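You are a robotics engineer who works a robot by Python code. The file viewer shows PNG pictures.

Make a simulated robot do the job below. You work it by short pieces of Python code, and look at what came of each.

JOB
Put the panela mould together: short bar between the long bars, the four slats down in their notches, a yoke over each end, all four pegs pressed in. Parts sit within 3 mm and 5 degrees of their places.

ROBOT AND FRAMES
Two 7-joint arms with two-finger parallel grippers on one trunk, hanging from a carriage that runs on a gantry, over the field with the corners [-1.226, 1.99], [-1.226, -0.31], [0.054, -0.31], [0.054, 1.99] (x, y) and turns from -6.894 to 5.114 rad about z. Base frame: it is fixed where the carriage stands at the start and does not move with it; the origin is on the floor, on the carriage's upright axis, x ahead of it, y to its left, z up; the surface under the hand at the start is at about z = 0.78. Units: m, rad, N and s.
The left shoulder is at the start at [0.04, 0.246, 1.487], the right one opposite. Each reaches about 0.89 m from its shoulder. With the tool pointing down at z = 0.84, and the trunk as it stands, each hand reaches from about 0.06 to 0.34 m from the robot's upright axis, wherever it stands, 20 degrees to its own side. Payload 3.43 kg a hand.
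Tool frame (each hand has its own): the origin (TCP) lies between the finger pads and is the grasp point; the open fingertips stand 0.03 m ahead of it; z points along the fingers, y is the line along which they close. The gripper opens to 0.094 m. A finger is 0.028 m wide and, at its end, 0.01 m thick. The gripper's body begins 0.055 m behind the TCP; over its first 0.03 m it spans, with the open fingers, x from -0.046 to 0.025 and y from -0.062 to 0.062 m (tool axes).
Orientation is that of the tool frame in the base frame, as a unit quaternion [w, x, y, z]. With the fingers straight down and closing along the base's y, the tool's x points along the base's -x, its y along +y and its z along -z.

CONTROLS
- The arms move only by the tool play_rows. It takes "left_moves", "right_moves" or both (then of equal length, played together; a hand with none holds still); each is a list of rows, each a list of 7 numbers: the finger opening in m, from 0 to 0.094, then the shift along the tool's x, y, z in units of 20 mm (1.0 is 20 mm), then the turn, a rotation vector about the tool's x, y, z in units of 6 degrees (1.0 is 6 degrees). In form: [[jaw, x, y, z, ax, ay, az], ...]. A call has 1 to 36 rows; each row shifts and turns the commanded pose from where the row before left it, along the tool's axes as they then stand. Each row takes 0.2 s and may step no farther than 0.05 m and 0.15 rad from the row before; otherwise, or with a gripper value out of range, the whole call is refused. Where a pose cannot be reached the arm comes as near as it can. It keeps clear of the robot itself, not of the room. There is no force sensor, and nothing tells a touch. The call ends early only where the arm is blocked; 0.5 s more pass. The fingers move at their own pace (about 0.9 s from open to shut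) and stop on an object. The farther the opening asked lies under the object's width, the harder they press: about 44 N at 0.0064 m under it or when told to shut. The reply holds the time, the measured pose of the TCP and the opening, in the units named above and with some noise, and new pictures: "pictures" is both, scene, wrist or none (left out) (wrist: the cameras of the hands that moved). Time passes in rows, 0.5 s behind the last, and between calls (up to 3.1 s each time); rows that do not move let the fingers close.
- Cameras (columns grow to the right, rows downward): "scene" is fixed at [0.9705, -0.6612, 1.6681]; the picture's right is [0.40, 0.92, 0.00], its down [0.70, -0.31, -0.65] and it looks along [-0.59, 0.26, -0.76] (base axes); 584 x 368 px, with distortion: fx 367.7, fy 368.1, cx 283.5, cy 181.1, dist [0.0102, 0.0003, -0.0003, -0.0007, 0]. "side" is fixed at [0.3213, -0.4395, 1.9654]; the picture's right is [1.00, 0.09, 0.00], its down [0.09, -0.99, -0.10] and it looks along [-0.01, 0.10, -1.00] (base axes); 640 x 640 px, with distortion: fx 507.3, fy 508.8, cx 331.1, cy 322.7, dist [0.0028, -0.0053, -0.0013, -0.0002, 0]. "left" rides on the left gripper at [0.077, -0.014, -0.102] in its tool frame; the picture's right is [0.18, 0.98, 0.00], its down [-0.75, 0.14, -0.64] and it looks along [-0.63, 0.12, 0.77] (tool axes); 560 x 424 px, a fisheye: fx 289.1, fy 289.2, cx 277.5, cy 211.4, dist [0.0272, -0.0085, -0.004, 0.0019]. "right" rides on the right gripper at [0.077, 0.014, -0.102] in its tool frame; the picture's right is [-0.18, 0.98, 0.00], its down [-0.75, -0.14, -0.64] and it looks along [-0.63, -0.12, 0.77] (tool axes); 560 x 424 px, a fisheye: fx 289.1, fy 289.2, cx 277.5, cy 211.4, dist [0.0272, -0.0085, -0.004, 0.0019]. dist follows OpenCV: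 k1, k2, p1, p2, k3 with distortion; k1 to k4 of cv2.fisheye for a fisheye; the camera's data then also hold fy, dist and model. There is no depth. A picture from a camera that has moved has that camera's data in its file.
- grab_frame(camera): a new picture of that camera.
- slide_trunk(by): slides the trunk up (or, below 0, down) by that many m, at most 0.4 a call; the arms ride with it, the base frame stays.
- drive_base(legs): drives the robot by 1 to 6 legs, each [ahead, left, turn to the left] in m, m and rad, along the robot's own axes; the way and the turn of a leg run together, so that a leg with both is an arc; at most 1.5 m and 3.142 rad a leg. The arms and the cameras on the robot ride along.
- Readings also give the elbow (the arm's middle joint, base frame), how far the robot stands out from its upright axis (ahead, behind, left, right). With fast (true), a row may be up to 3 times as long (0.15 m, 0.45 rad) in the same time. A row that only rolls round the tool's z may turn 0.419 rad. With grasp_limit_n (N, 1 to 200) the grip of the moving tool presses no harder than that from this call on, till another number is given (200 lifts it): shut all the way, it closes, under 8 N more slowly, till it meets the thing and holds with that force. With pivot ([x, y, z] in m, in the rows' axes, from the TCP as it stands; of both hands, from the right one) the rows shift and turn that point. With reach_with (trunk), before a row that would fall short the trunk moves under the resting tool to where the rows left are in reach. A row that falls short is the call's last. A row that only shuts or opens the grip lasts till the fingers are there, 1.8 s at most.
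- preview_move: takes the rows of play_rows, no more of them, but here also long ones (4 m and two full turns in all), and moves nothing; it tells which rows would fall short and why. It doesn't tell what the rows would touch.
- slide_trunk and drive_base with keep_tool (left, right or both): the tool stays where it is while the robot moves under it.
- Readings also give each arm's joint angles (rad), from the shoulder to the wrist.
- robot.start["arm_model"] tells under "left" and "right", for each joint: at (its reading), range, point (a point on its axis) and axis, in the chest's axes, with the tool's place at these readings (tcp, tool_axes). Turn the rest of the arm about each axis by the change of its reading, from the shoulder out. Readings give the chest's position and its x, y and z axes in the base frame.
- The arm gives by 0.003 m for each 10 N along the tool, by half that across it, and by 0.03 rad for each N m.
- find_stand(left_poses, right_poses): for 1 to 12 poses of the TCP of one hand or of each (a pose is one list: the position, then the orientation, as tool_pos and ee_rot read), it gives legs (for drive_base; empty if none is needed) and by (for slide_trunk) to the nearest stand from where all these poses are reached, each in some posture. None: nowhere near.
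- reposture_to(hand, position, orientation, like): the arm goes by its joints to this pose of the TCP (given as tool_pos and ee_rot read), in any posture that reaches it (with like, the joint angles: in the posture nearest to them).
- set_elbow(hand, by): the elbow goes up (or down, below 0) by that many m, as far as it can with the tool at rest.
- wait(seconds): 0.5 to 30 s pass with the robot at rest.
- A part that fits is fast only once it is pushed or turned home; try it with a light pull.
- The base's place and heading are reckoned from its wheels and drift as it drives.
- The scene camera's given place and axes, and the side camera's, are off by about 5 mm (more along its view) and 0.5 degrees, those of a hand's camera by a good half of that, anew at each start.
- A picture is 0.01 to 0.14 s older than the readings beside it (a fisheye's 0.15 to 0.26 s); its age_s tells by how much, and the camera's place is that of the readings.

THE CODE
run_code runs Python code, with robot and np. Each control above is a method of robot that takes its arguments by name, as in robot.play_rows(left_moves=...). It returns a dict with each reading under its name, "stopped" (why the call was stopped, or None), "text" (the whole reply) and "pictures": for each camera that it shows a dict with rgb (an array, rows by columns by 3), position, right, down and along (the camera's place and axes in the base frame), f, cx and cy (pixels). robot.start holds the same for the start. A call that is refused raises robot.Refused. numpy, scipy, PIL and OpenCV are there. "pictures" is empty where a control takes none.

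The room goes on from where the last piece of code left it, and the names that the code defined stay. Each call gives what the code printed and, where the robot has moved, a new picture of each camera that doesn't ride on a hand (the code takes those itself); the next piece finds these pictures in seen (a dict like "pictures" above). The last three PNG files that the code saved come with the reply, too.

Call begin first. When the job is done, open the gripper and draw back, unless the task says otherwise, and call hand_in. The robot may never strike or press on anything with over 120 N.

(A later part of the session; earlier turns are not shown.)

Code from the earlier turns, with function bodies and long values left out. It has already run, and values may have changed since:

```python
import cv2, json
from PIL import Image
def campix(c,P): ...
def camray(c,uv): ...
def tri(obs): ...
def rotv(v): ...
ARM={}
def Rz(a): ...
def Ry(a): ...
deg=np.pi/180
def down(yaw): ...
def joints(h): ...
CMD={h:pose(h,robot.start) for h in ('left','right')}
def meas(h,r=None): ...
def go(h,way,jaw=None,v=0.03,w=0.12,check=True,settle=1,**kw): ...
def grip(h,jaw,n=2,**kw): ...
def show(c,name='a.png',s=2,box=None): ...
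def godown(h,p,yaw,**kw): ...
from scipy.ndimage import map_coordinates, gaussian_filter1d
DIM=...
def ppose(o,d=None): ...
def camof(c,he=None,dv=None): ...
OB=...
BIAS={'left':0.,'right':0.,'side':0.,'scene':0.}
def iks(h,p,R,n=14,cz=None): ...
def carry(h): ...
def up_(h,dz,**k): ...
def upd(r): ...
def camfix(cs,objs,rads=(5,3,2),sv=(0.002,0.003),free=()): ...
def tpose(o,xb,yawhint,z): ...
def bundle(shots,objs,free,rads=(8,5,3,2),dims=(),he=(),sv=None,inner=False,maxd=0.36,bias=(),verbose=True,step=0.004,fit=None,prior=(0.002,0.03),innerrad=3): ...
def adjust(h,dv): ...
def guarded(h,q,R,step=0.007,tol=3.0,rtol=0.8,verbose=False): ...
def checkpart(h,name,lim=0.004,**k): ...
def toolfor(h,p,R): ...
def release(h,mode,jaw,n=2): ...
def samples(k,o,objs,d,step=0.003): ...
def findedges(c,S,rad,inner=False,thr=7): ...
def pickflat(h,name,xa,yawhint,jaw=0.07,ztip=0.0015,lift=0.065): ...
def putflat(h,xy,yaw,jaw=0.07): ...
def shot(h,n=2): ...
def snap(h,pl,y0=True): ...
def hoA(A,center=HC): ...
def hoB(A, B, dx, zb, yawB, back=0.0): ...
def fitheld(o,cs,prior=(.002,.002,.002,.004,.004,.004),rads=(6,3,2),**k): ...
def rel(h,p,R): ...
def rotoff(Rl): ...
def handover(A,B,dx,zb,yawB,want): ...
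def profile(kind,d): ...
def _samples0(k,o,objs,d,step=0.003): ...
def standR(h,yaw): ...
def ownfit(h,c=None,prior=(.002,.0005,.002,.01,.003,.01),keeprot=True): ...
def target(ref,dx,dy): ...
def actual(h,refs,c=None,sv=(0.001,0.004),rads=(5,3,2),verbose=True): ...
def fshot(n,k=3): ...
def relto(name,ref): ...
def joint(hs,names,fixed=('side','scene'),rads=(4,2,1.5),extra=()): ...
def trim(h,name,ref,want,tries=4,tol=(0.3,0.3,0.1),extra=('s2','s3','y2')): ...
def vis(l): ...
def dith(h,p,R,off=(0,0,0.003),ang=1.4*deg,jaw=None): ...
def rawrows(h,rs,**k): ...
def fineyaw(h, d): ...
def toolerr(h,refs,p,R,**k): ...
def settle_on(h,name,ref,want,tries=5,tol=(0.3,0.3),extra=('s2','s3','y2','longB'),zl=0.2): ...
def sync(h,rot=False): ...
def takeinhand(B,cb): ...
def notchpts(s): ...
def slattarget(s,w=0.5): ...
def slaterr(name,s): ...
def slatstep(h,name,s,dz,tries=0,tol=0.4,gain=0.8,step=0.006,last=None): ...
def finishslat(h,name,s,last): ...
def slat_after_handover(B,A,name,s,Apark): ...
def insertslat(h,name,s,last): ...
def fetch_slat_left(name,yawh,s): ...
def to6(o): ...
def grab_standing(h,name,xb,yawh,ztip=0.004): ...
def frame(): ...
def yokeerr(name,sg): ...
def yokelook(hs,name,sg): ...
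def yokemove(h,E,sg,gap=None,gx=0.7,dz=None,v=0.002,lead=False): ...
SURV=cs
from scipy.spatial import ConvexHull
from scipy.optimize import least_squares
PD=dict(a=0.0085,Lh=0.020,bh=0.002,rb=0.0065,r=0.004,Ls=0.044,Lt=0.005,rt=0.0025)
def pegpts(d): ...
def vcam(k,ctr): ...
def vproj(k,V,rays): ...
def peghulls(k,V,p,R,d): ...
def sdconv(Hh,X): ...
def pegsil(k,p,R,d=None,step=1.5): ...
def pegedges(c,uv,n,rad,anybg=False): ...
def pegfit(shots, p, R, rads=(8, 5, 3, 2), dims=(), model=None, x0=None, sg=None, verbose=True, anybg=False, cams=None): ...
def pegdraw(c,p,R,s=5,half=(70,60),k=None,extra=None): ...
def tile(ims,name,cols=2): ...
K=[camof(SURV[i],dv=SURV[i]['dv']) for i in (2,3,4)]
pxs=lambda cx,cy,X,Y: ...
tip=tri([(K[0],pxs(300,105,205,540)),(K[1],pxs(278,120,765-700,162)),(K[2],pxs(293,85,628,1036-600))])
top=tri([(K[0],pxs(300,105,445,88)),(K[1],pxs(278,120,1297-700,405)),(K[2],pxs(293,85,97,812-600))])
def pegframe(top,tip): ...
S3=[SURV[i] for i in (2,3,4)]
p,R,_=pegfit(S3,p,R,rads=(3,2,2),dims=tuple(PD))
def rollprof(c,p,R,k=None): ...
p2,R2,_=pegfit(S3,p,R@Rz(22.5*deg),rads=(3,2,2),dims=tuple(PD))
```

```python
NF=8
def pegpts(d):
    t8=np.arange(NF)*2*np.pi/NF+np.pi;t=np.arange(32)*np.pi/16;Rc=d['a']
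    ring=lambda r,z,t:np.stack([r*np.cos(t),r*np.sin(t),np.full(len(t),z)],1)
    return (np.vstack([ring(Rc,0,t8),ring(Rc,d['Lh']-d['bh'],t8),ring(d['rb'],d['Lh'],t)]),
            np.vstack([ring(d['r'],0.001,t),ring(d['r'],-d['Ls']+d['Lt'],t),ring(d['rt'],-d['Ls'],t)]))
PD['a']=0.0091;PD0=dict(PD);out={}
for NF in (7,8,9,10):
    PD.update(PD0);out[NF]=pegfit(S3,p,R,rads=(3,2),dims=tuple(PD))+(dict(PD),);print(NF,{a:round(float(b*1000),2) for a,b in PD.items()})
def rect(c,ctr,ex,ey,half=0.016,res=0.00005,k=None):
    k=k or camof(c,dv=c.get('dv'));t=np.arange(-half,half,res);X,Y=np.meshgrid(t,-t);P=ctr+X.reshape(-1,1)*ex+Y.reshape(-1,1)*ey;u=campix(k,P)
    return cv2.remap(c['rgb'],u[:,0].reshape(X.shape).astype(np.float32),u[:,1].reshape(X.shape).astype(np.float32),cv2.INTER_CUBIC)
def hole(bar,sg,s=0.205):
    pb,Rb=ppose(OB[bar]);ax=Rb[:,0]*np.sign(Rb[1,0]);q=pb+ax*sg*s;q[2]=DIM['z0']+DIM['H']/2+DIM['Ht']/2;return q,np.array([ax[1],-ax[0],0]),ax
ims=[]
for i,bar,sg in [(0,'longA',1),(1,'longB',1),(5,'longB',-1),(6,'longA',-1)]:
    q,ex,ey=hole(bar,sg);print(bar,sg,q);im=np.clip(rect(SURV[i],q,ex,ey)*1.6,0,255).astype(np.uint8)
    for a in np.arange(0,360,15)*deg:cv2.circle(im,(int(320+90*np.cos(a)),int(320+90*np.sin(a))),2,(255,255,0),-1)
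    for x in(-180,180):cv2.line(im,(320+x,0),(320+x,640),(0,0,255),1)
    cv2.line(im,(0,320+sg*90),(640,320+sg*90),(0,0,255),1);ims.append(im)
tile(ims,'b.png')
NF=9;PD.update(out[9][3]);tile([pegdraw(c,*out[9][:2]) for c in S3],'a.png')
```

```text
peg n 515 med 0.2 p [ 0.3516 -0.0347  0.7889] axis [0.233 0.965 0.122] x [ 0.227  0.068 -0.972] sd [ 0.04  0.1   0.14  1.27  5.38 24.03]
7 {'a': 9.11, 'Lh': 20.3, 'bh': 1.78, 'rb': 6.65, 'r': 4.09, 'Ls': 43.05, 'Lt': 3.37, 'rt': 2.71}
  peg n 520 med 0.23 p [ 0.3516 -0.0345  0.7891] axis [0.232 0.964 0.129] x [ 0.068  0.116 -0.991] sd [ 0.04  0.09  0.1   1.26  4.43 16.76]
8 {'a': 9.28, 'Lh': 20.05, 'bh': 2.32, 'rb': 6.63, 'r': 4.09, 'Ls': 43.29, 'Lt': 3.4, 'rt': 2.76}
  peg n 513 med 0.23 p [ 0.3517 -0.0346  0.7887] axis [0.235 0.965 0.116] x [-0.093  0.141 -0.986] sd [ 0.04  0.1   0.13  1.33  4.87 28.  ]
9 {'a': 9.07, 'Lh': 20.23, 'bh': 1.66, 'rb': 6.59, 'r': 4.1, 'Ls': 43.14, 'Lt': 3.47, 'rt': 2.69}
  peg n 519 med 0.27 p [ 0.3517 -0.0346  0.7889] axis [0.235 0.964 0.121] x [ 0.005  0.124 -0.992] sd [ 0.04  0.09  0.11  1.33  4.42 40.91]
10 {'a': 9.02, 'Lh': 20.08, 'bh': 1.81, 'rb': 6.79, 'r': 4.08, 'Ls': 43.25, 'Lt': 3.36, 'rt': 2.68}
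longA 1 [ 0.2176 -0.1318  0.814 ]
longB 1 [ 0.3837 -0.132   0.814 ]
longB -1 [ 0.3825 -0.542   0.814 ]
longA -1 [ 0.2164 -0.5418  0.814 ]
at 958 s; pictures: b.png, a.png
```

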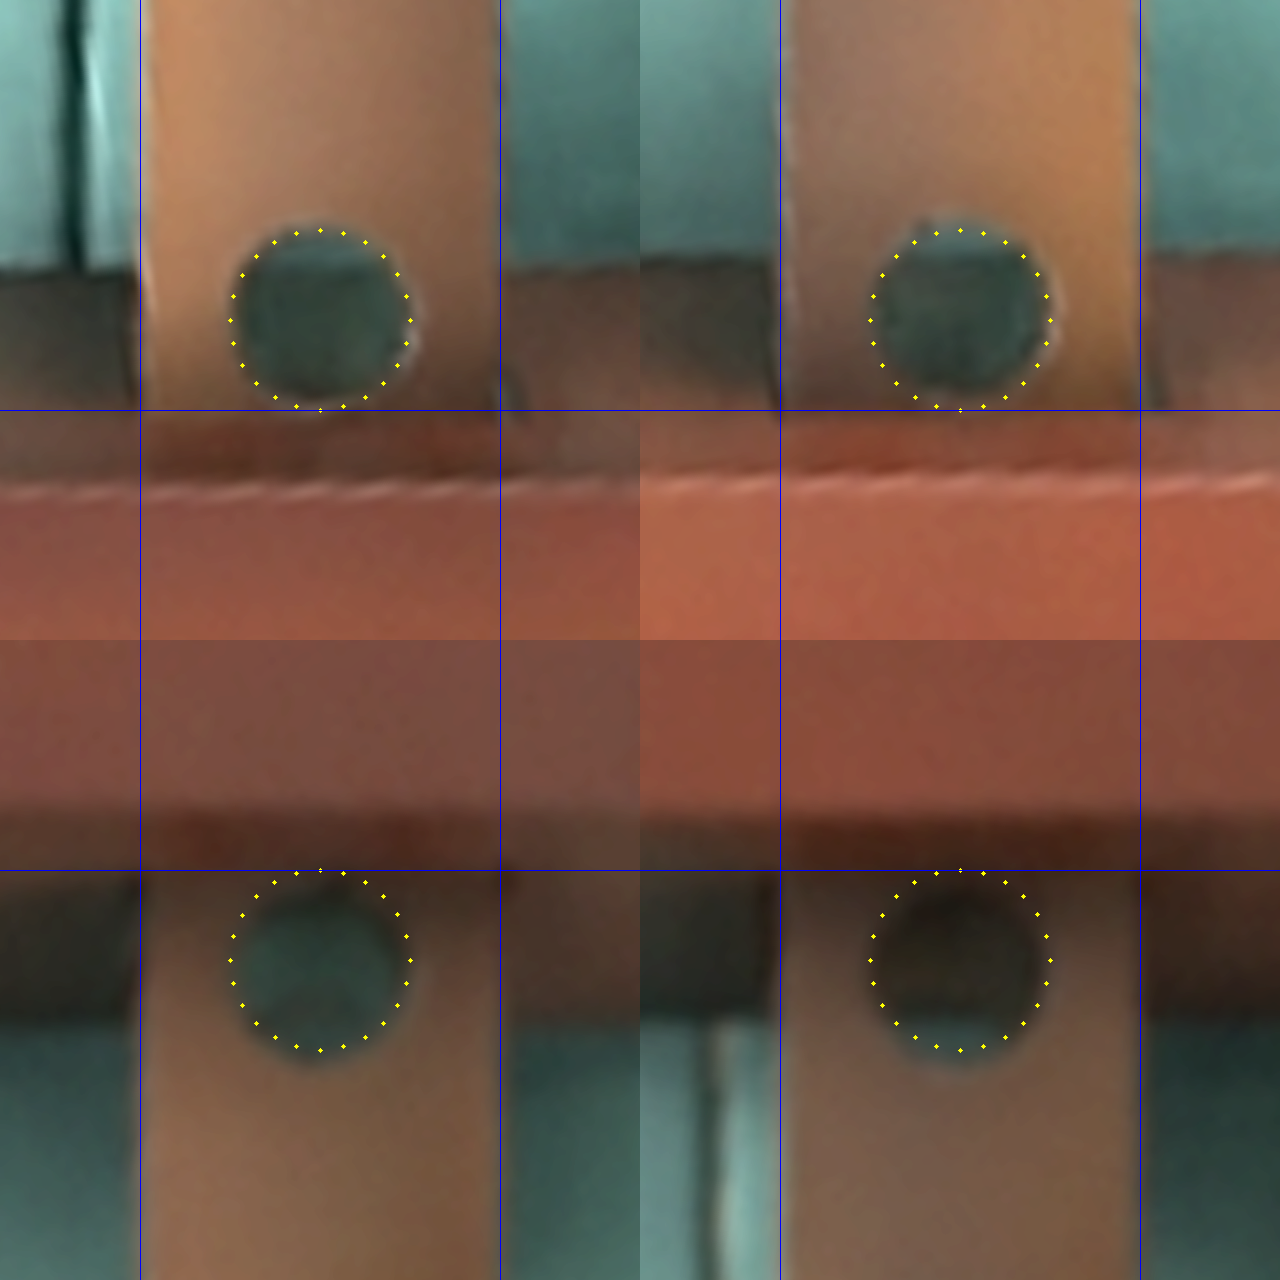

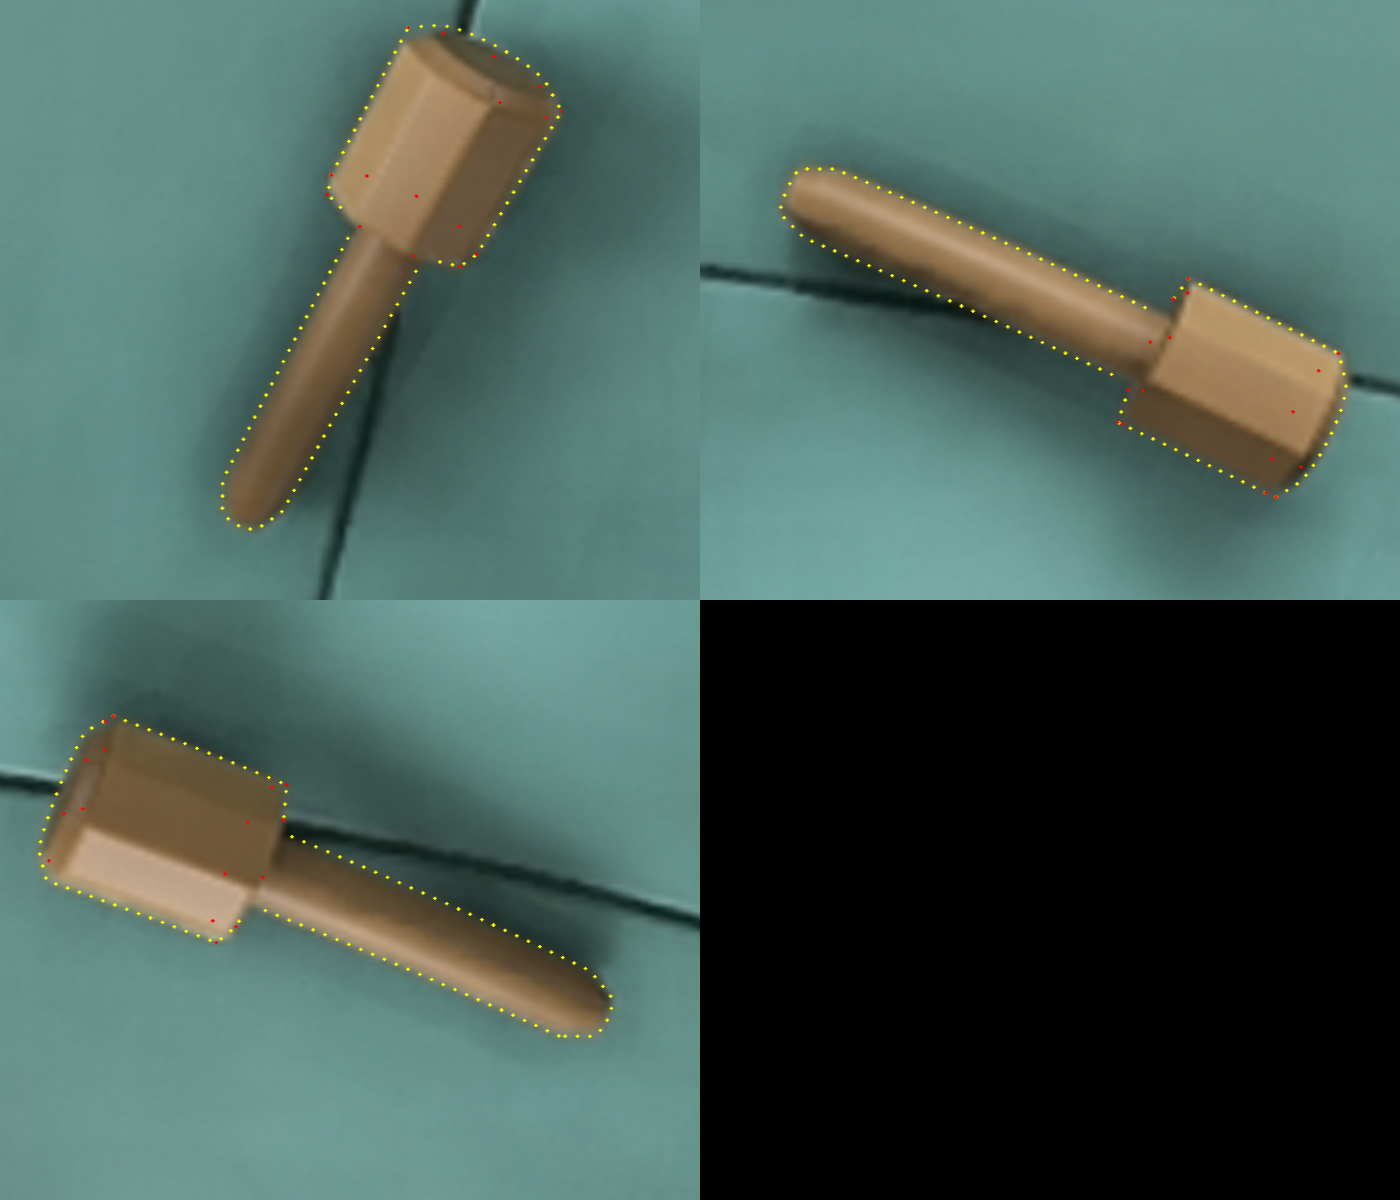

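```python
NF=16;PD.update(a=0.00885,Lh=0.0201,bh=0.0018,rb=0.0066,r=0.0041,Ls=0.0432,Lt=0.0034,rt=0.0027)
print(ARM['left']['rng'].T,ARM['right']['rng'].T)
print(joints('left'),joints('right'))
def best(h,p,R,**k):
    o=iks(h,p,R,**k)
    return ' | '.join('%.2f %s'%(mg,np.round(q,1)) for mg,q,el in o[:2]) if o else '-'
for h,sg,yaw in(('left',1,-90),('right',-1,90)):
    for bar in('longA','longB'):
        q=hole(bar,sg,.2055)[0]+[0,sg*.012,0.04]
        print(h,bar,'ins',best(h,q,down(yaw*deg)@Ry(-38*deg)))
for pos in[(0.35,-0.01,0.81),(0.48,-0.05,0.81)]:
    for yaw in(0,-45,-135,-180,-225,-270,-284):
        print('left pick',pos,yaw,best('left',pos,down(yaw*deg)@Ry(45*deg),n=8))
```

```text
[[-1.1519 -0.4014 -2.5656  0.0349 -1.4661 -2.0071 -3.002 ]
 [ 2.9671  2.5656  2.5656  2.5133  1.4661  2.0071  3.002 ]] [[-1.1519 -0.4014 -2.5656  0.0349 -1.4661 -2.0071 -3.002 ]
 [ 2.9671  2.5656  2.5656  2.5133  1.4661  2.0071  3.002 ]]
[ 0.935  0.974 -1.785  1.96  -0.962 -0.593  0.838] [ 1.033  1.114 -1.972  2.023 -0.812 -0.562  0.724]
left longA ins 0.74 [-0.   1.  -1.1  1.8 -0.4 -0.1  0.1] | 0.74 [ 0.2  1.  -1.5  1.8 -0.3 -0.1  0.2]
left longB ins 0.88 [ 0.5  0.8 -1.4  1.5 -0.6  0.1  0.3] | 0.62 [ 0.3  0.8 -0.9  1.4 -0.8 -0.   0.1]
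right longA ins 0.80 [-0.2  1.  -0.8  1.7 -0.6  0.  -0. ] | 0.79 [ 0.   1.1 -1.2  1.7 -0.4  0.1  0.1]
right longB ins 0.89 [ 0.6  0.9 -1.5  1.4 -0.6  0.2  0.2] | 0.52 [ 0.2  0.8 -0.8  1.3 -0.9  0.  -0.1]
left pick (0.35, -0.01, 0.81) 0 0.26 [ 0.4  0.  -0.2  0.5  1.  -1.7 -1. ] | 0.22 [ 0.5  0.2  0.   0.3 -1.1 -1.6  0.9]
left pick (0.35, -0.01, 0.81) -45 0.20 [ 0.1  0.2 -0.5  1.  -0.1 -1.8 -0.3] | 0.20 [ 0.2  0.2 -0.4  1.  -0.5 -1.8  0. ]
left pick (0.35, -0.01, 0.81) -135 0.49 [ 0.3  0.6 -1.7  1.4  1.  -1.2 -1.6] | 0.42 [ 0.7  0.6 -2.1  1.5 -0.4 -1.4 -0. ]
left pick (0.35, -0.01, 0.81) -180 0.75 [ 0.   0.8 -1.4  1.5  0.7 -0.5 -2.1] | 0.04 [-0.4 -0.4  0.6  1.5 -0.5 -0.3  2.7]
left pick (0.35, -0.01, 0.81) -225 0.70 [ 0.3  1.  -1.6  1.4  0.3  0.1 -2.3] | 0.54 [ 0.1  1.  -1.2  1.4  0.1  0.1 -2.5]
left pick (0.35, -0.01, 0.81) -270 0.33 [ 0.8  0.9 -2.1  1.2 -0.   0.6 -2.7] | 0.21 [ 0.1  0.6 -0.3  0.9 -1.3 -0.   2.5]
left pick (0.35, -0.01, 0.81) -284 0.24 [ 0.9  0.8 -2.3  1.1 -0.1  0.7 -2.8] | 0.23 [ 0.3 -0.1  0.8  0.9  1.  -1.8 -0.4]
left pick (0.48, -0.05, 0.81) 0 -
left pick (0.48, -0.05, 0.81) -45 -
left pick (0.48, -0.05, 0.81) -135 0.76 [ 0.6  0.5 -1.7  1.2  0.1 -1.2 -1. ] | 0.76 [ 0.3  0.4 -1.3  1.1  0.7 -1.1 -1.7]
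left pick (0.48, -0.05, 0.81) -180 1.01 [ 0.4  0.7 -1.5  1.3  0.5 -0.6 -1.9] | 0.83 [ 0.1  0.6 -1.1  1.3  0.4 -0.5 -2.2]
left pick (0.48, -0.05, 0.81) -225 0.80 [ 0.5  0.8 -1.6  1.2  0.1  0.1 -2.2] | 0.33 [ 0.1 -0.1  0.7  1.  -1.  -0.7  2.4]
left pick (0.48, -0.05, 0.81) -270 0.44 [ 0.9  0.6 -2.1  0.8 -0.   0.8 -2.5] | 0.38 [ 0.7 -0.   1.3  0.5  0.8 -1.3 -0.1]
left pick (0.48, -0.05, 0.81) -284 0.41 [ 0.5  0.   0.9  0.5 -0.2 -1.5  0.8] | 0.35 [ 0.6  0.   1.   0.4  0.5 -1.5  0.2]
at 958 s; pictures: none, as the robot has not moved
```

```python
PITCH=7.0*deg
def lying(v,d=None):
    # v: x,y of the head's underside, yaw of the tool whose +x points to the tip
    t=np.array([-np.cos(v[2]),-np.sin(v[2]),0]);z=-t*np.cos(PITCH)+np.array([0,0,np.sin(PITCH)]);y=np.cross([0,0,1],z);y/=np.linalg.norm(y)
    return np.array([v[0],v[1],DIM['z0']+0.0088]),np.stack([np.cross(y,z),y,z],1)
def headc(p,R):return p+R[:,2]*0.0095
PV={'p1':np.array([0.3517,-0.0346,np.arctan2(0.964,0.234)-2*np.pi])}
def findpeg(name,shots,rads=(8,5,3,2),img='a.png'):
    p,R,x=pegfit(shots,None,None,rads=rads,model=lambda x,d:lying(x),x0=PV[name],sg=np.array([.01,.01,.2]),verbose=False)
    print(name,'moved',np.round((x-PV[name])*[1000,1000,1/deg],2),'now',np.round(x[:2],4),round(x[2]/deg,1));PV[name]=x
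    if img:tile([pegdraw(c,p,R,s=3,half=(110,90)) for c in shots],img,cols=min(2,len(shots)))
    return p,R
p,R=lying(PV['p1']);H=headc(p,R);print(H,PV['p1'][2]/deg)
sync('left')
godown('left',[H[0],H[1],0.87],PV['p1'][2]+np.pi,jaw=0.045)
c=shot('left');p,R=findpeg('p1',[c]);show(c,'b.png')
```

```text
[ 0.3539 -0.0254  0.7901] -283.64400465024596
left at [ 0.3539 -0.0254  0.87  ] err mm [ 0.4 -0.3 -0.6] deg [0.1  0.07 0.31] gap 0.0447
p1 moved [-0.56 -0.36  0.09] now [ 0.3511 -0.035 ] -283.6
at 960 s; pictures: scene, side, a.png, b.png
```

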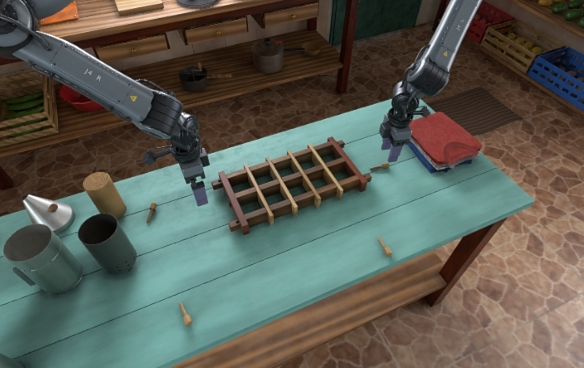

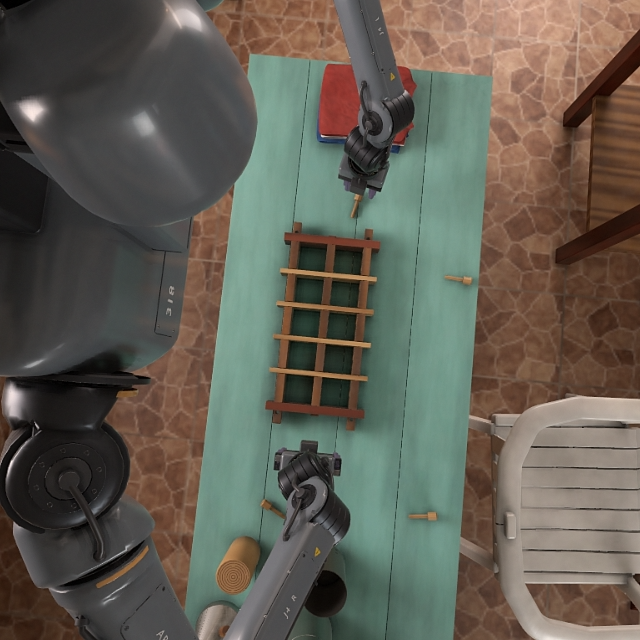

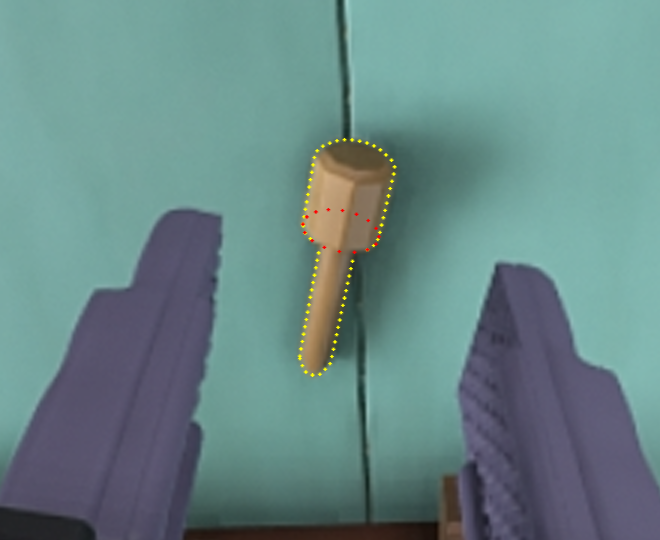

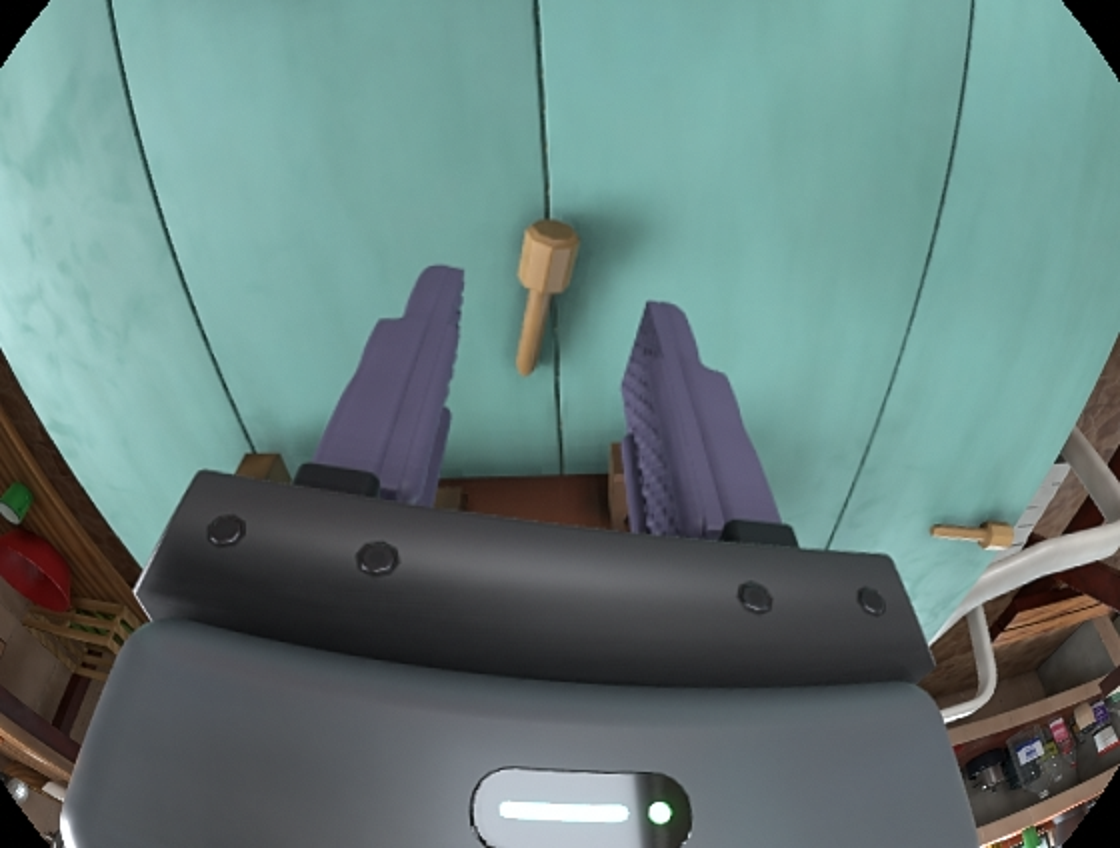

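```python
h='left';p,R=lying(PV['p1']);H=headc(p,R);Rt=down(PV['p1'][2]+np.pi)
go(h,(np.r_[H[:2],0.834],Rt),v=0.015)
c1=shot(h);v0=PV['p1'].copy();p,R=findpeg('p1',[c1],rads=(5,3,2),img=None);assert np.abs(PV['p1']-v0)[:2].max()<0.002
H=headc(p,R)
guarded(h,np.r_[H[:2],DIM['z0']+0.0322],Rt)
c2=shot(h);v0=PV['p1'].copy();p,R=findpeg('p1',[c1,c2],rads=(3,2));assert np.abs(PV['p1']-v0)[:2].max()<0.002
grip(h,0.0,grasp_limit_n=20)
c3=shot(h);print(c3['jaw']);tile([pegdraw(c,p,R,s=4,half=(90,80)) for c in (c2,c3)],'b.png')
```

```text
left at [ 0.3533 -0.0258  0.834 ] err mm [-0.3  0.2 -0.6] deg [0.21 0.1  0.26] gap 0.0447
p1 moved [ 0.8  -0.8  -0.16] now [ 0.3519 -0.0358] -283.7
left guarded to [ 0.3542 -0.0266  0.8123] err [-1.71 -0.78 -0.58  0.25  0.03  0.3 ]
p1 moved [ 0.04 -0.    0.11] now [ 0.352  -0.0358] -283.6
left at [ 0.3542 -0.0266  0.8123] err mm [-1.9 -1.3 -0.4] deg [0.2  0.04 0.27] gap 0.0165
0.0165
at 968 s; pictures: scene, side, a.png, b.png
```

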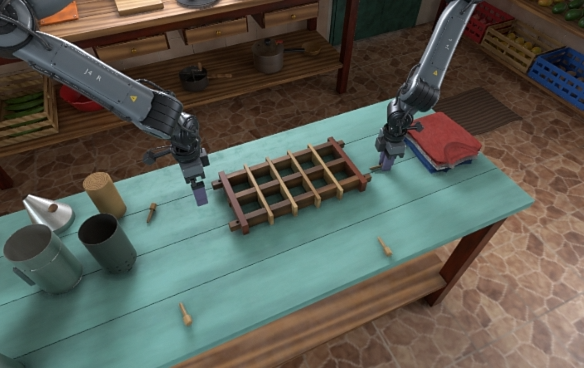

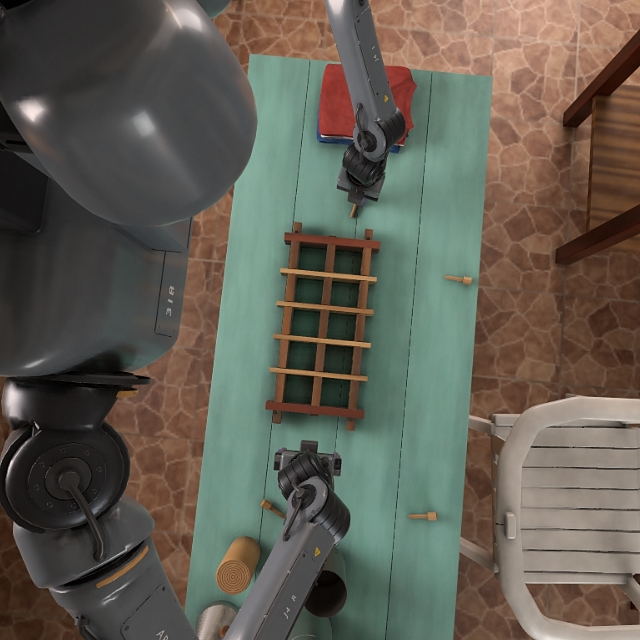

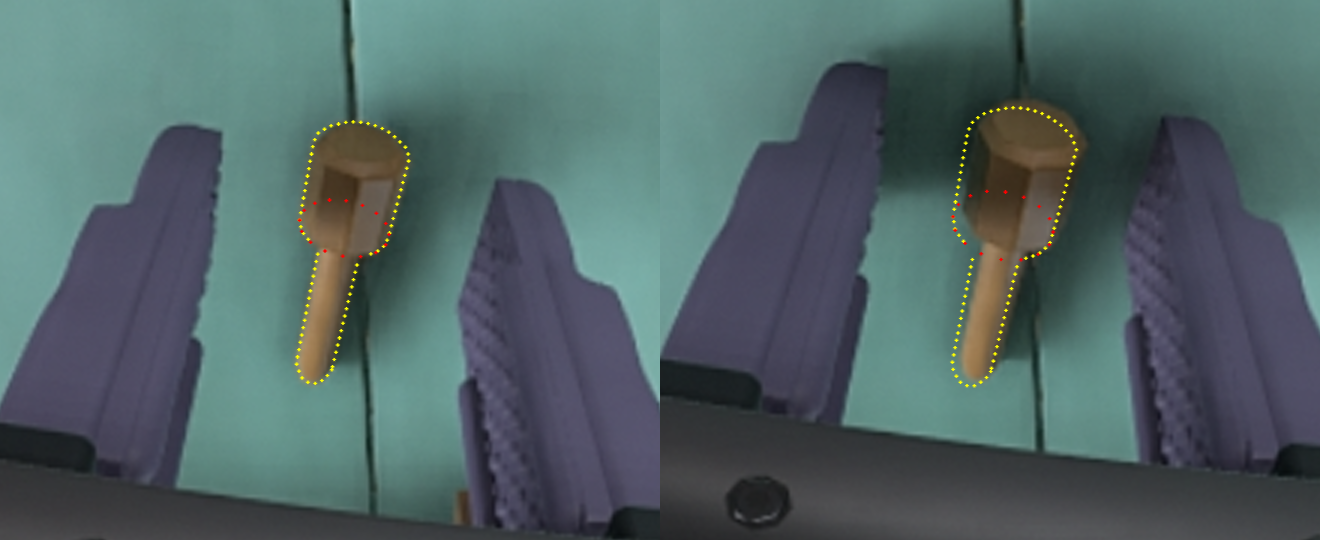

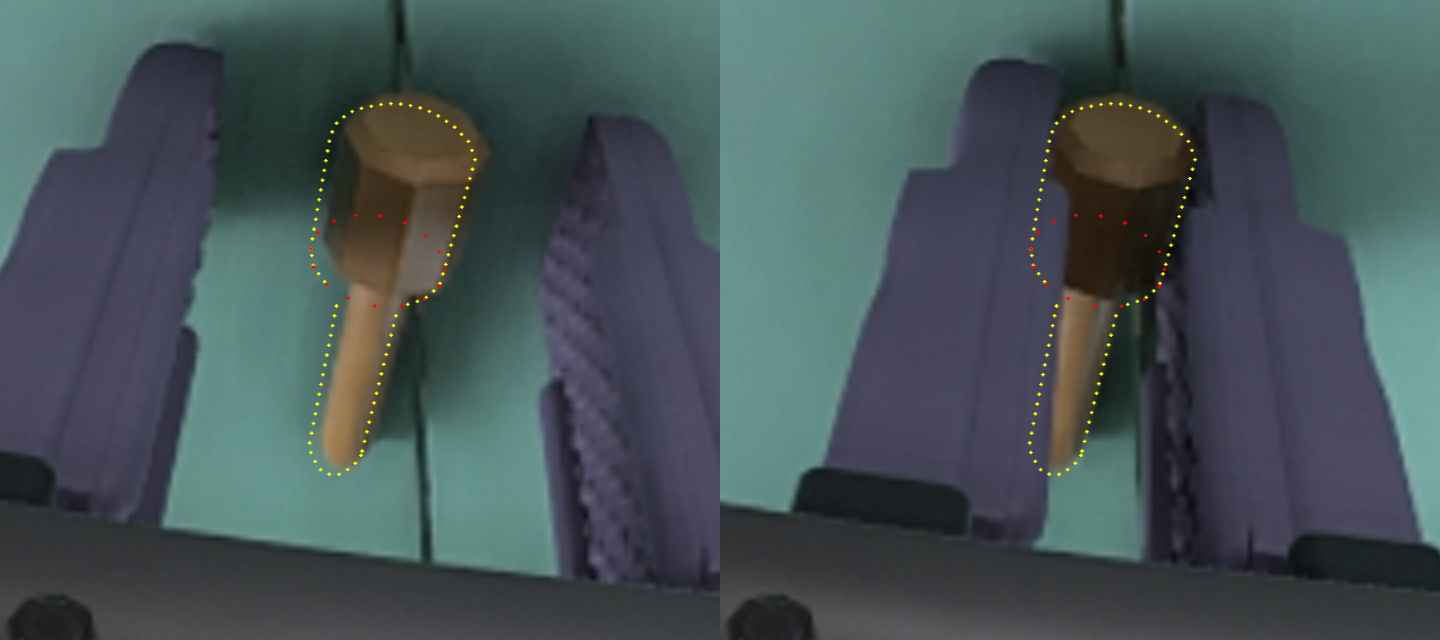

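```python
sync(h);zg=CMD[h][0][2]
up_(h,0.04,v=0.015)
godown(h,[0.47,-0.03,zg+0.04],-10*deg)
sync(h);c=shot(h)
go(h,(np.array([0.47,-0.03,zg+0.012]),down(-10*deg)),v=0.015);sync(h)
guarded(h,[0.47,-0.03,zg+0.0002],down(-10*deg))
c2=shot(h);grip(h,0.026);grip(h,0.045);c3=shot(h)
up_(h,0.045,v=0.015);c4=shot(h)
t=np.array([-np.cos(-190*deg),-np.sin(-190*deg)]);PV['p1']=np.r_[np.array([0.47,-0.03])+t*0.0095,-190*deg]
p,R=findpeg('p1',[c4]);tile([pegdraw(x,p,R,s=4,half=(80,70)) for x in (c,c2,c3,c4)],'a.png')
```

```text
left at [ 0.3523 -0.0279  0.8519] err mm [-1.3  1.2 -0.4] deg [0.22 0.08 0.27] gap 0.0165
left at [ 0.47   -0.03    0.8519] err mm [-1.4  1.9 -0.4] deg [-0.19  0.2  -0.03] gap 0.0165
left at [ 0.47   -0.03    0.8239] err mm [0.7 0.4 0.9] deg [-0.16  0.15 -0.2 ] gap 0.0165
left guarded to [ 0.47   -0.03    0.8121] err [-0.83  2.07 -0.4  -0.16  0.14 -0.13]
left at [ 0.47   -0.03    0.8121] err mm [-1.   2.1 -0.4] deg [-0.26  0.17  0.35] gap 0.0266
left at [ 0.47   -0.03    0.8121] err mm [-1.   2.1 -0.4] deg [-0.26  0.17  0.35] gap 0.0454
left at [ 0.47   -0.03    0.8571] err mm [ 0.2  0.4 -0.9] deg [-0.24  0.13  0.32] gap 0.0454
p1 moved [-1.42  3.8  -1.47] now [ 0.4779 -0.0279] -191.5
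at 980 s; pictures: scene, side, a.png
```

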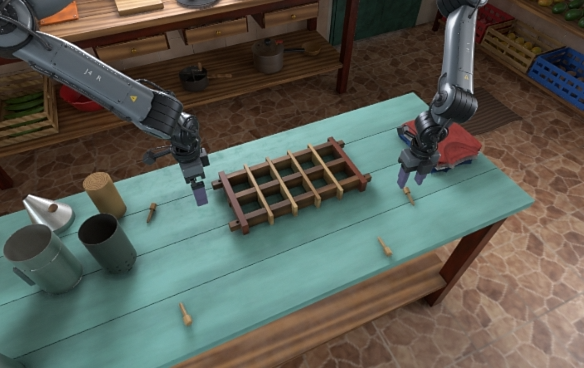

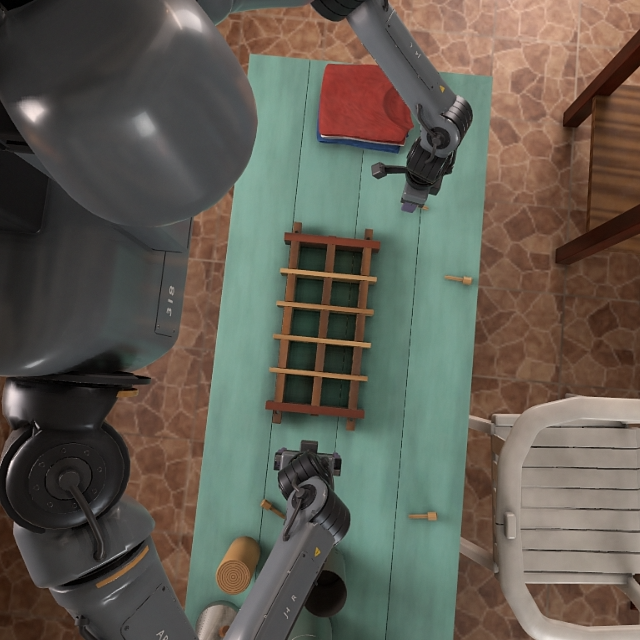

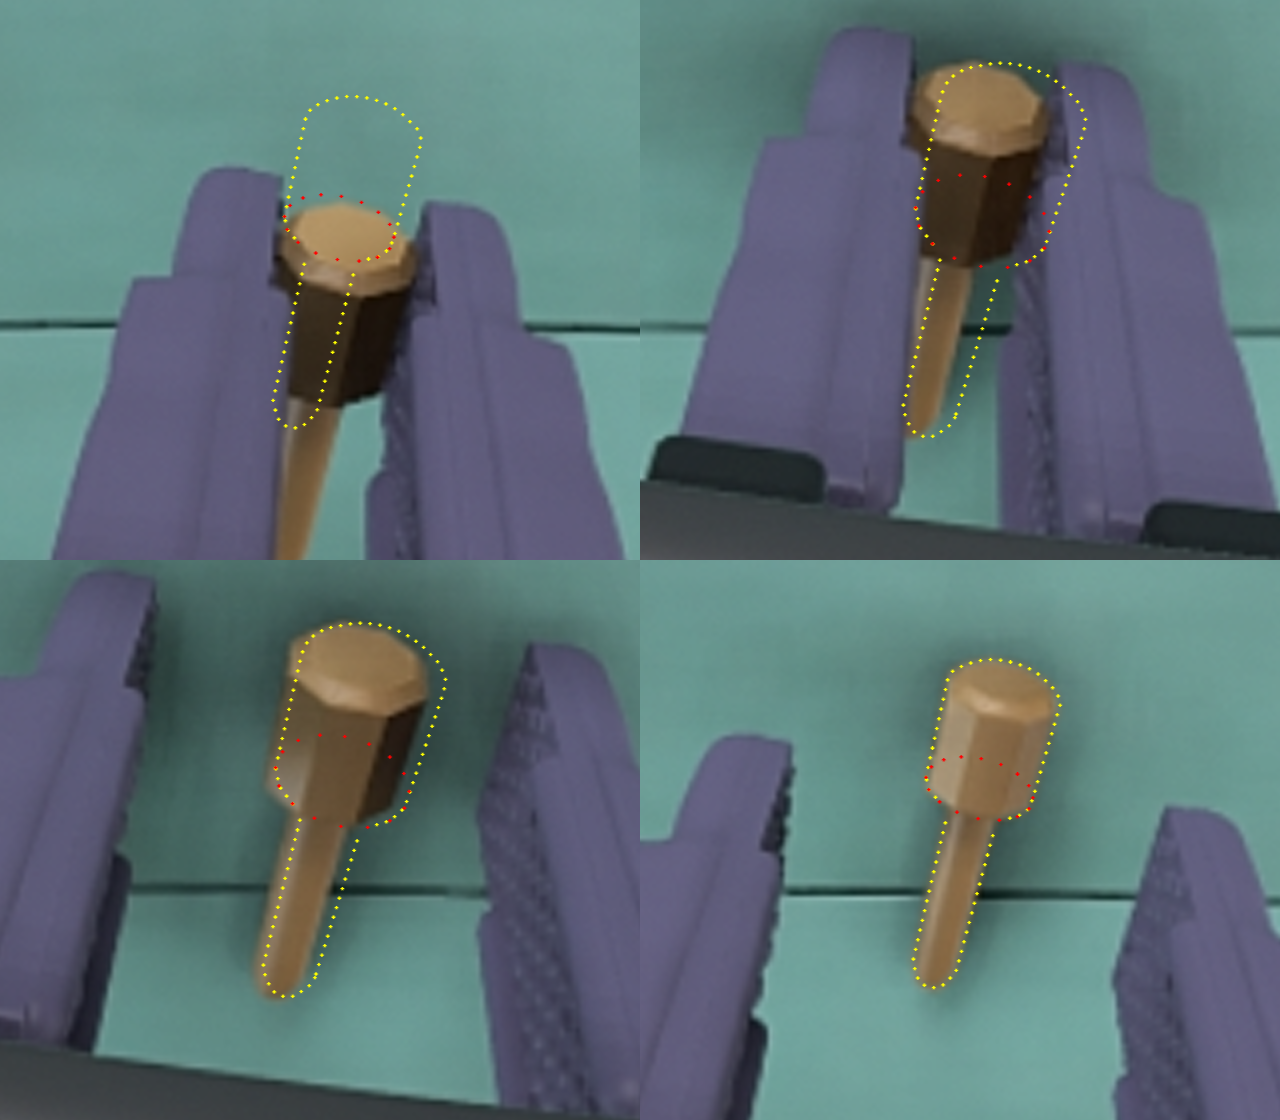

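```python
PITCH=6.4*deg;PZ=0.0083
def lying(v,d=None):
    t=np.array([-np.cos(v[2]),-np.sin(v[2]),0]);z=-t*np.cos(PITCH)+np.array([0,0,np.sin(PITCH)]);y=np.cross([0,0,1],z);y/=np.linalg.norm(y)
    return np.array([v[0],v[1],DIM['z0']+PZ]),np.stack([np.cross(y,z),y,z],1)
TH=45*deg;HT=np.array([-0.008,0,0.0247])
def tiltpose(name,dz=0):
    p,R=lying(PV[name]);Rt=down(PV[name][2])@Ry(TH);return headc(p,R)-Rt@HT+np.array([0,0,dz]),Rt
def corner(h):
    p,R=meas(h);return min((p+R@np.array([x,y,0.03]))[2] for x in(-.014,.014) for y in(-.03,.03))-DIM['z0']
sync(h);up_(h,0.05)
godown(h,[0.46,-0.03,0.91],PV['p1'][2])
q,Rt=tiltpose('p1',0.05);print(q)
go(h,(q,Rt));sync(h);print(joints(h),corner(h))
c=shot(h);p,R=findpeg('p1',[c]);show(c,'b.png')
```

```text
left at [ 0.4703 -0.0307  0.9062] err mm [-1.8  2.1 -0.8] deg [-0.22  0.16  0.35] gap 0.0454
left at [ 0.46 -0.03  0.91] err mm [-0.7  0.9 -1.3] deg [-0.12  0.14 -0.08] gap 0.0454
[ 0.4571 -0.0236  0.8626]
left at [ 0.4571 -0.0236  0.8626] err mm [-0.2  1.1 -0.2] deg [-0.15 -0.13  0.13] gap 0.0454
[ 0.799  0.869 -2.143  1.562  0.545 -0.555 -1.686] 0.051134337049762
p1 moved [ 0.46 -0.16  0.66] now [ 0.4784 -0.028 ] -190.8
at 989 s; pictures: scene, side, a.png, b.png
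```

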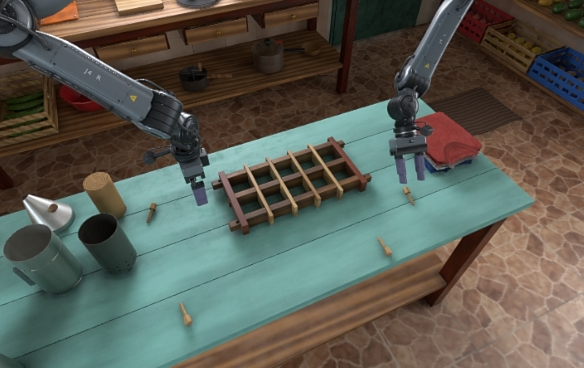

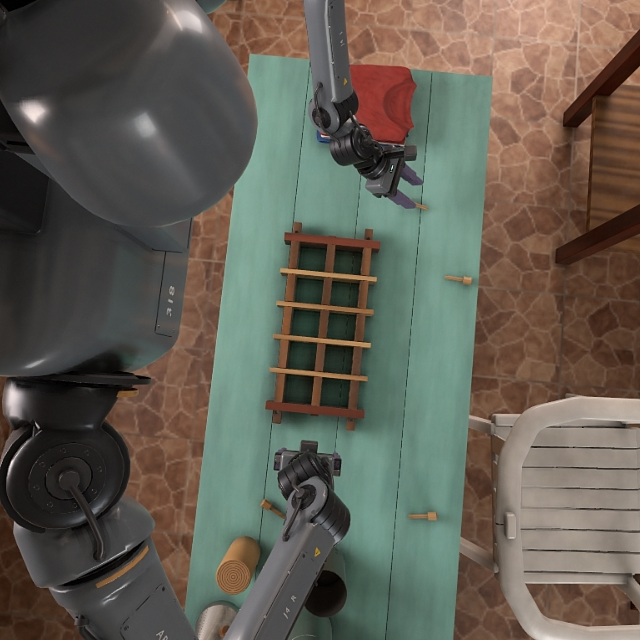

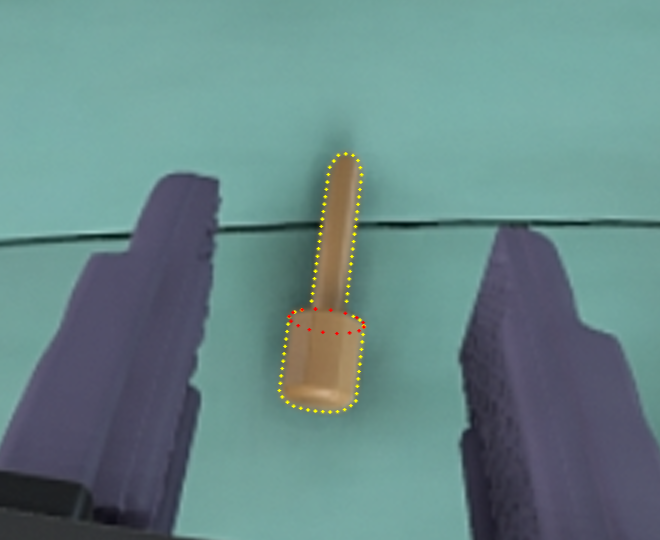

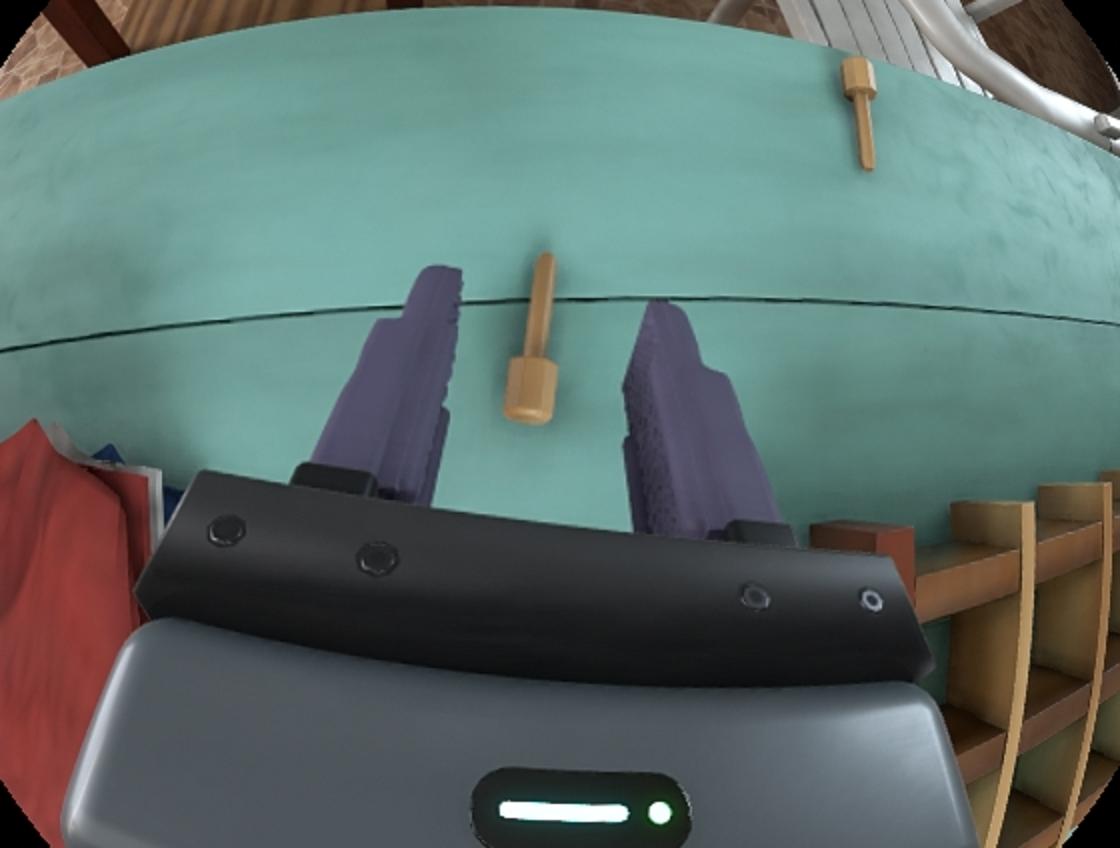

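```python
def tiltdown(h,name):
    cs=[]
    for dz in(0.02,0.006,0.0):
        q,Rt=tiltpose(name,dz)
        if dz>0.01:go(h,(q,Rt),v=0.015)
        else:guarded(h,q,Rt,step=0.0075)
        c=None;shot(h,1);sync(h);c=shot(h);v0=PV[name].copy();p,R=findpeg(name,[c],rads=(6,3,2),img=None);cs.append(pegdraw(c,p,R,s=4,half=(80,70)))
        assert np.abs(PV[name]-v0)[:2].max()<0.003
        print('  corner',round(corner(h)*1000,1),'head in tool',np.round(CMD[h][1].T@(headc(p,R)-CMD[h][0])*1000,1),'axis',np.round(CMD[h][1].T@R[:,2],3))
    tile(cs,'a.png',cols=3);return p,R
p,R=tiltdown(h,'p1')
```

```text
left at [ 0.4575 -0.024   0.8326] err mm [0.2 0.  1.2] deg [-0.11 -0.13 -0.04] gap 0.0454
p1 moved [-0.57 -1.    0.29] now [ 0.4778 -0.029 ] -190.5
  corner 22.6 head in tool [-23.4   0.5  39.4] axis [-0.624  0.005 -0.782]
left guarded to [ 0.4569 -0.0251  0.8186] err [-0.56  0.35 -1.46 -0.1  -0.09  0.19]
p1 moved [-0.28  1.37 -0.25] now [ 0.4775 -0.0276] -190.8
  corner 6.0 head in tool [-11.1  -0.8  28. ] axis [-0.624 -0.004 -0.782]
left guarded to [ 0.4567 -0.0237  0.8126] err [-0.71 -0.51  0.19 -0.14 -0.11 -0.11]
p1 moved [ 0.19 -1.07  0.23] now [ 0.4777 -0.0287] -190.5
  corner 1.5 head in tool [-7.6  0.3 25.4] axis [-0.624  0.004 -0.782]
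at 995 s; pictures: scene, side, a.png
```

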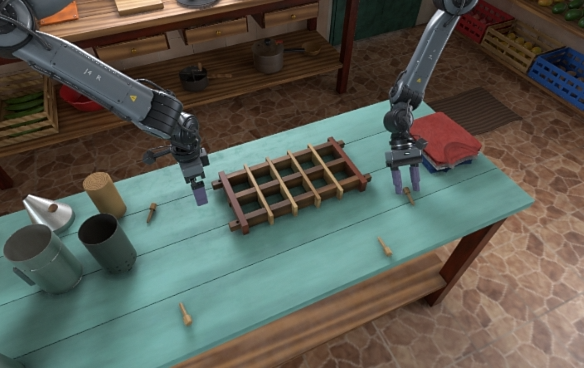

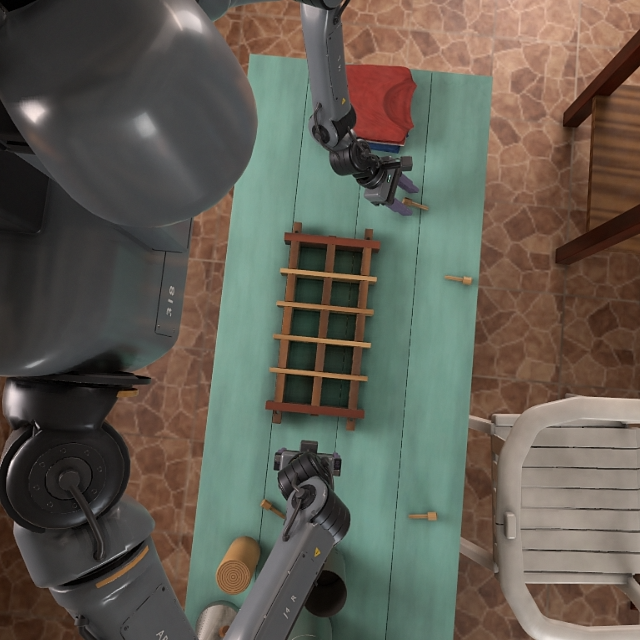

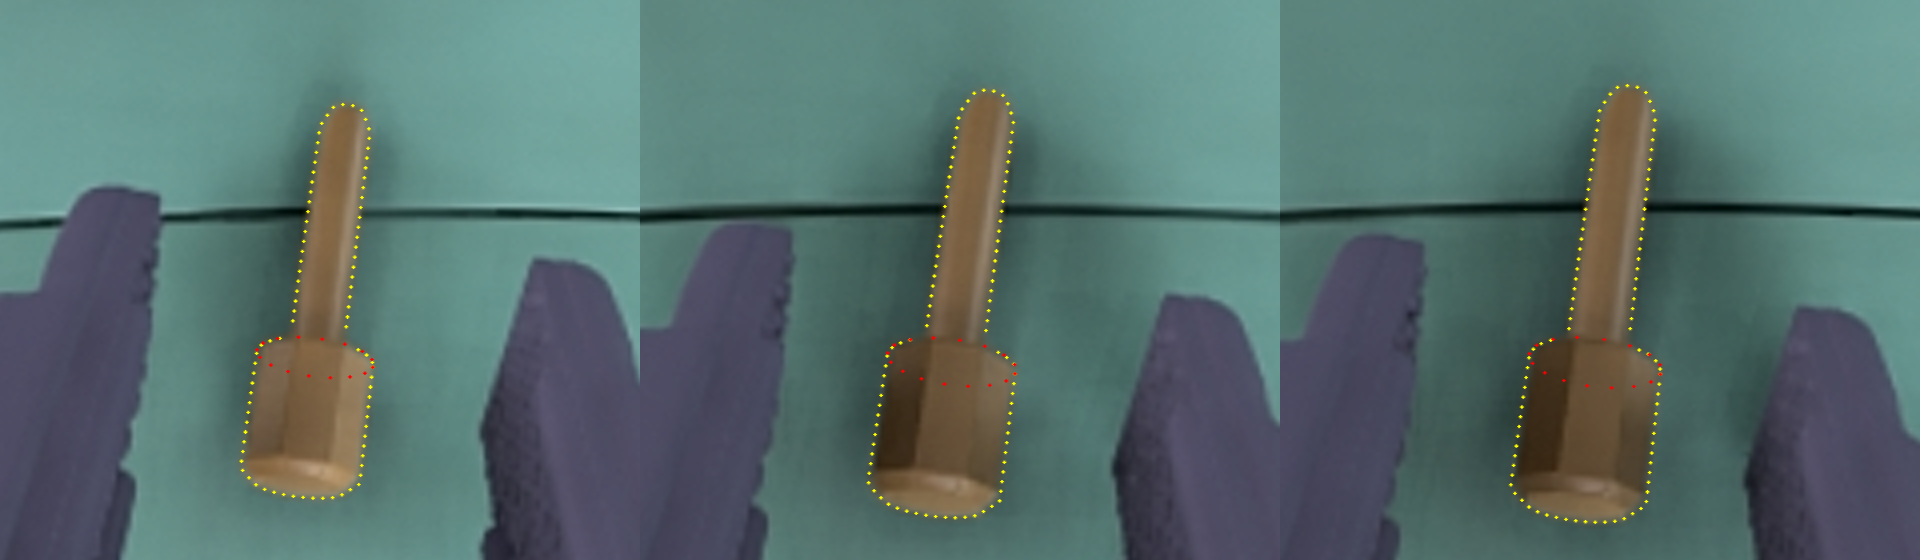

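```python
INH={}
def grabpeg(h,name):
    p,R=lying(PV[name]);pt,Rt=CMD[h];INH[h]=(Rt.T@(p-pt),Rt.T@R)
    grip(h,0.0,grasp_limit_n=15);grip(h,0.0,grasp_limit_n=40)
    c1=shot(h);sync(h);up_(h,0.05,v=0.012);c2=shot(h)
    return c1,c2
def pegin(h,c):
    pt,Rt=c['cmd'];dv=c.get('dv')
    if dv is not None:pt=pt+dv[:3];Rt=rotv(dv[3:])@Rt
    return pt+Rt@INH[h][0],Rt@INH[h][1]
c1,c2=grabpeg(h,'p1')
tile([pegdraw(c,*pegin(h,c),s=5,half=(70,70)) for c in(c1,c2)],'a.png');print(INH[h])
```

```text
left at [ 0.4561 -0.0243  0.8128] err mm [0. 0. 0.] deg [-0.15 -0.11 -0.11] gap 0.0159
left at [ 0.4561 -0.0243  0.8128] err mm [ 0.1  0.4 -0.1] deg [-0.12 -0.12 -0.11] gap 0.0152
left at [ 0.4562 -0.024   0.8627] err mm [-0.5 -0.   1.2] deg [-0.05 -0.12 -0.02] gap 0.0152
(array([-0.0016,  0.0003,  0.0329]), array([[-0.7815,  0.0029, -0.6239],
       [ 0.0005,  1.    ,  0.004 ],
       [ 0.6239,  0.0029, -0.7815]]))
at 1001 s; pictures: scene, side, a.png
```

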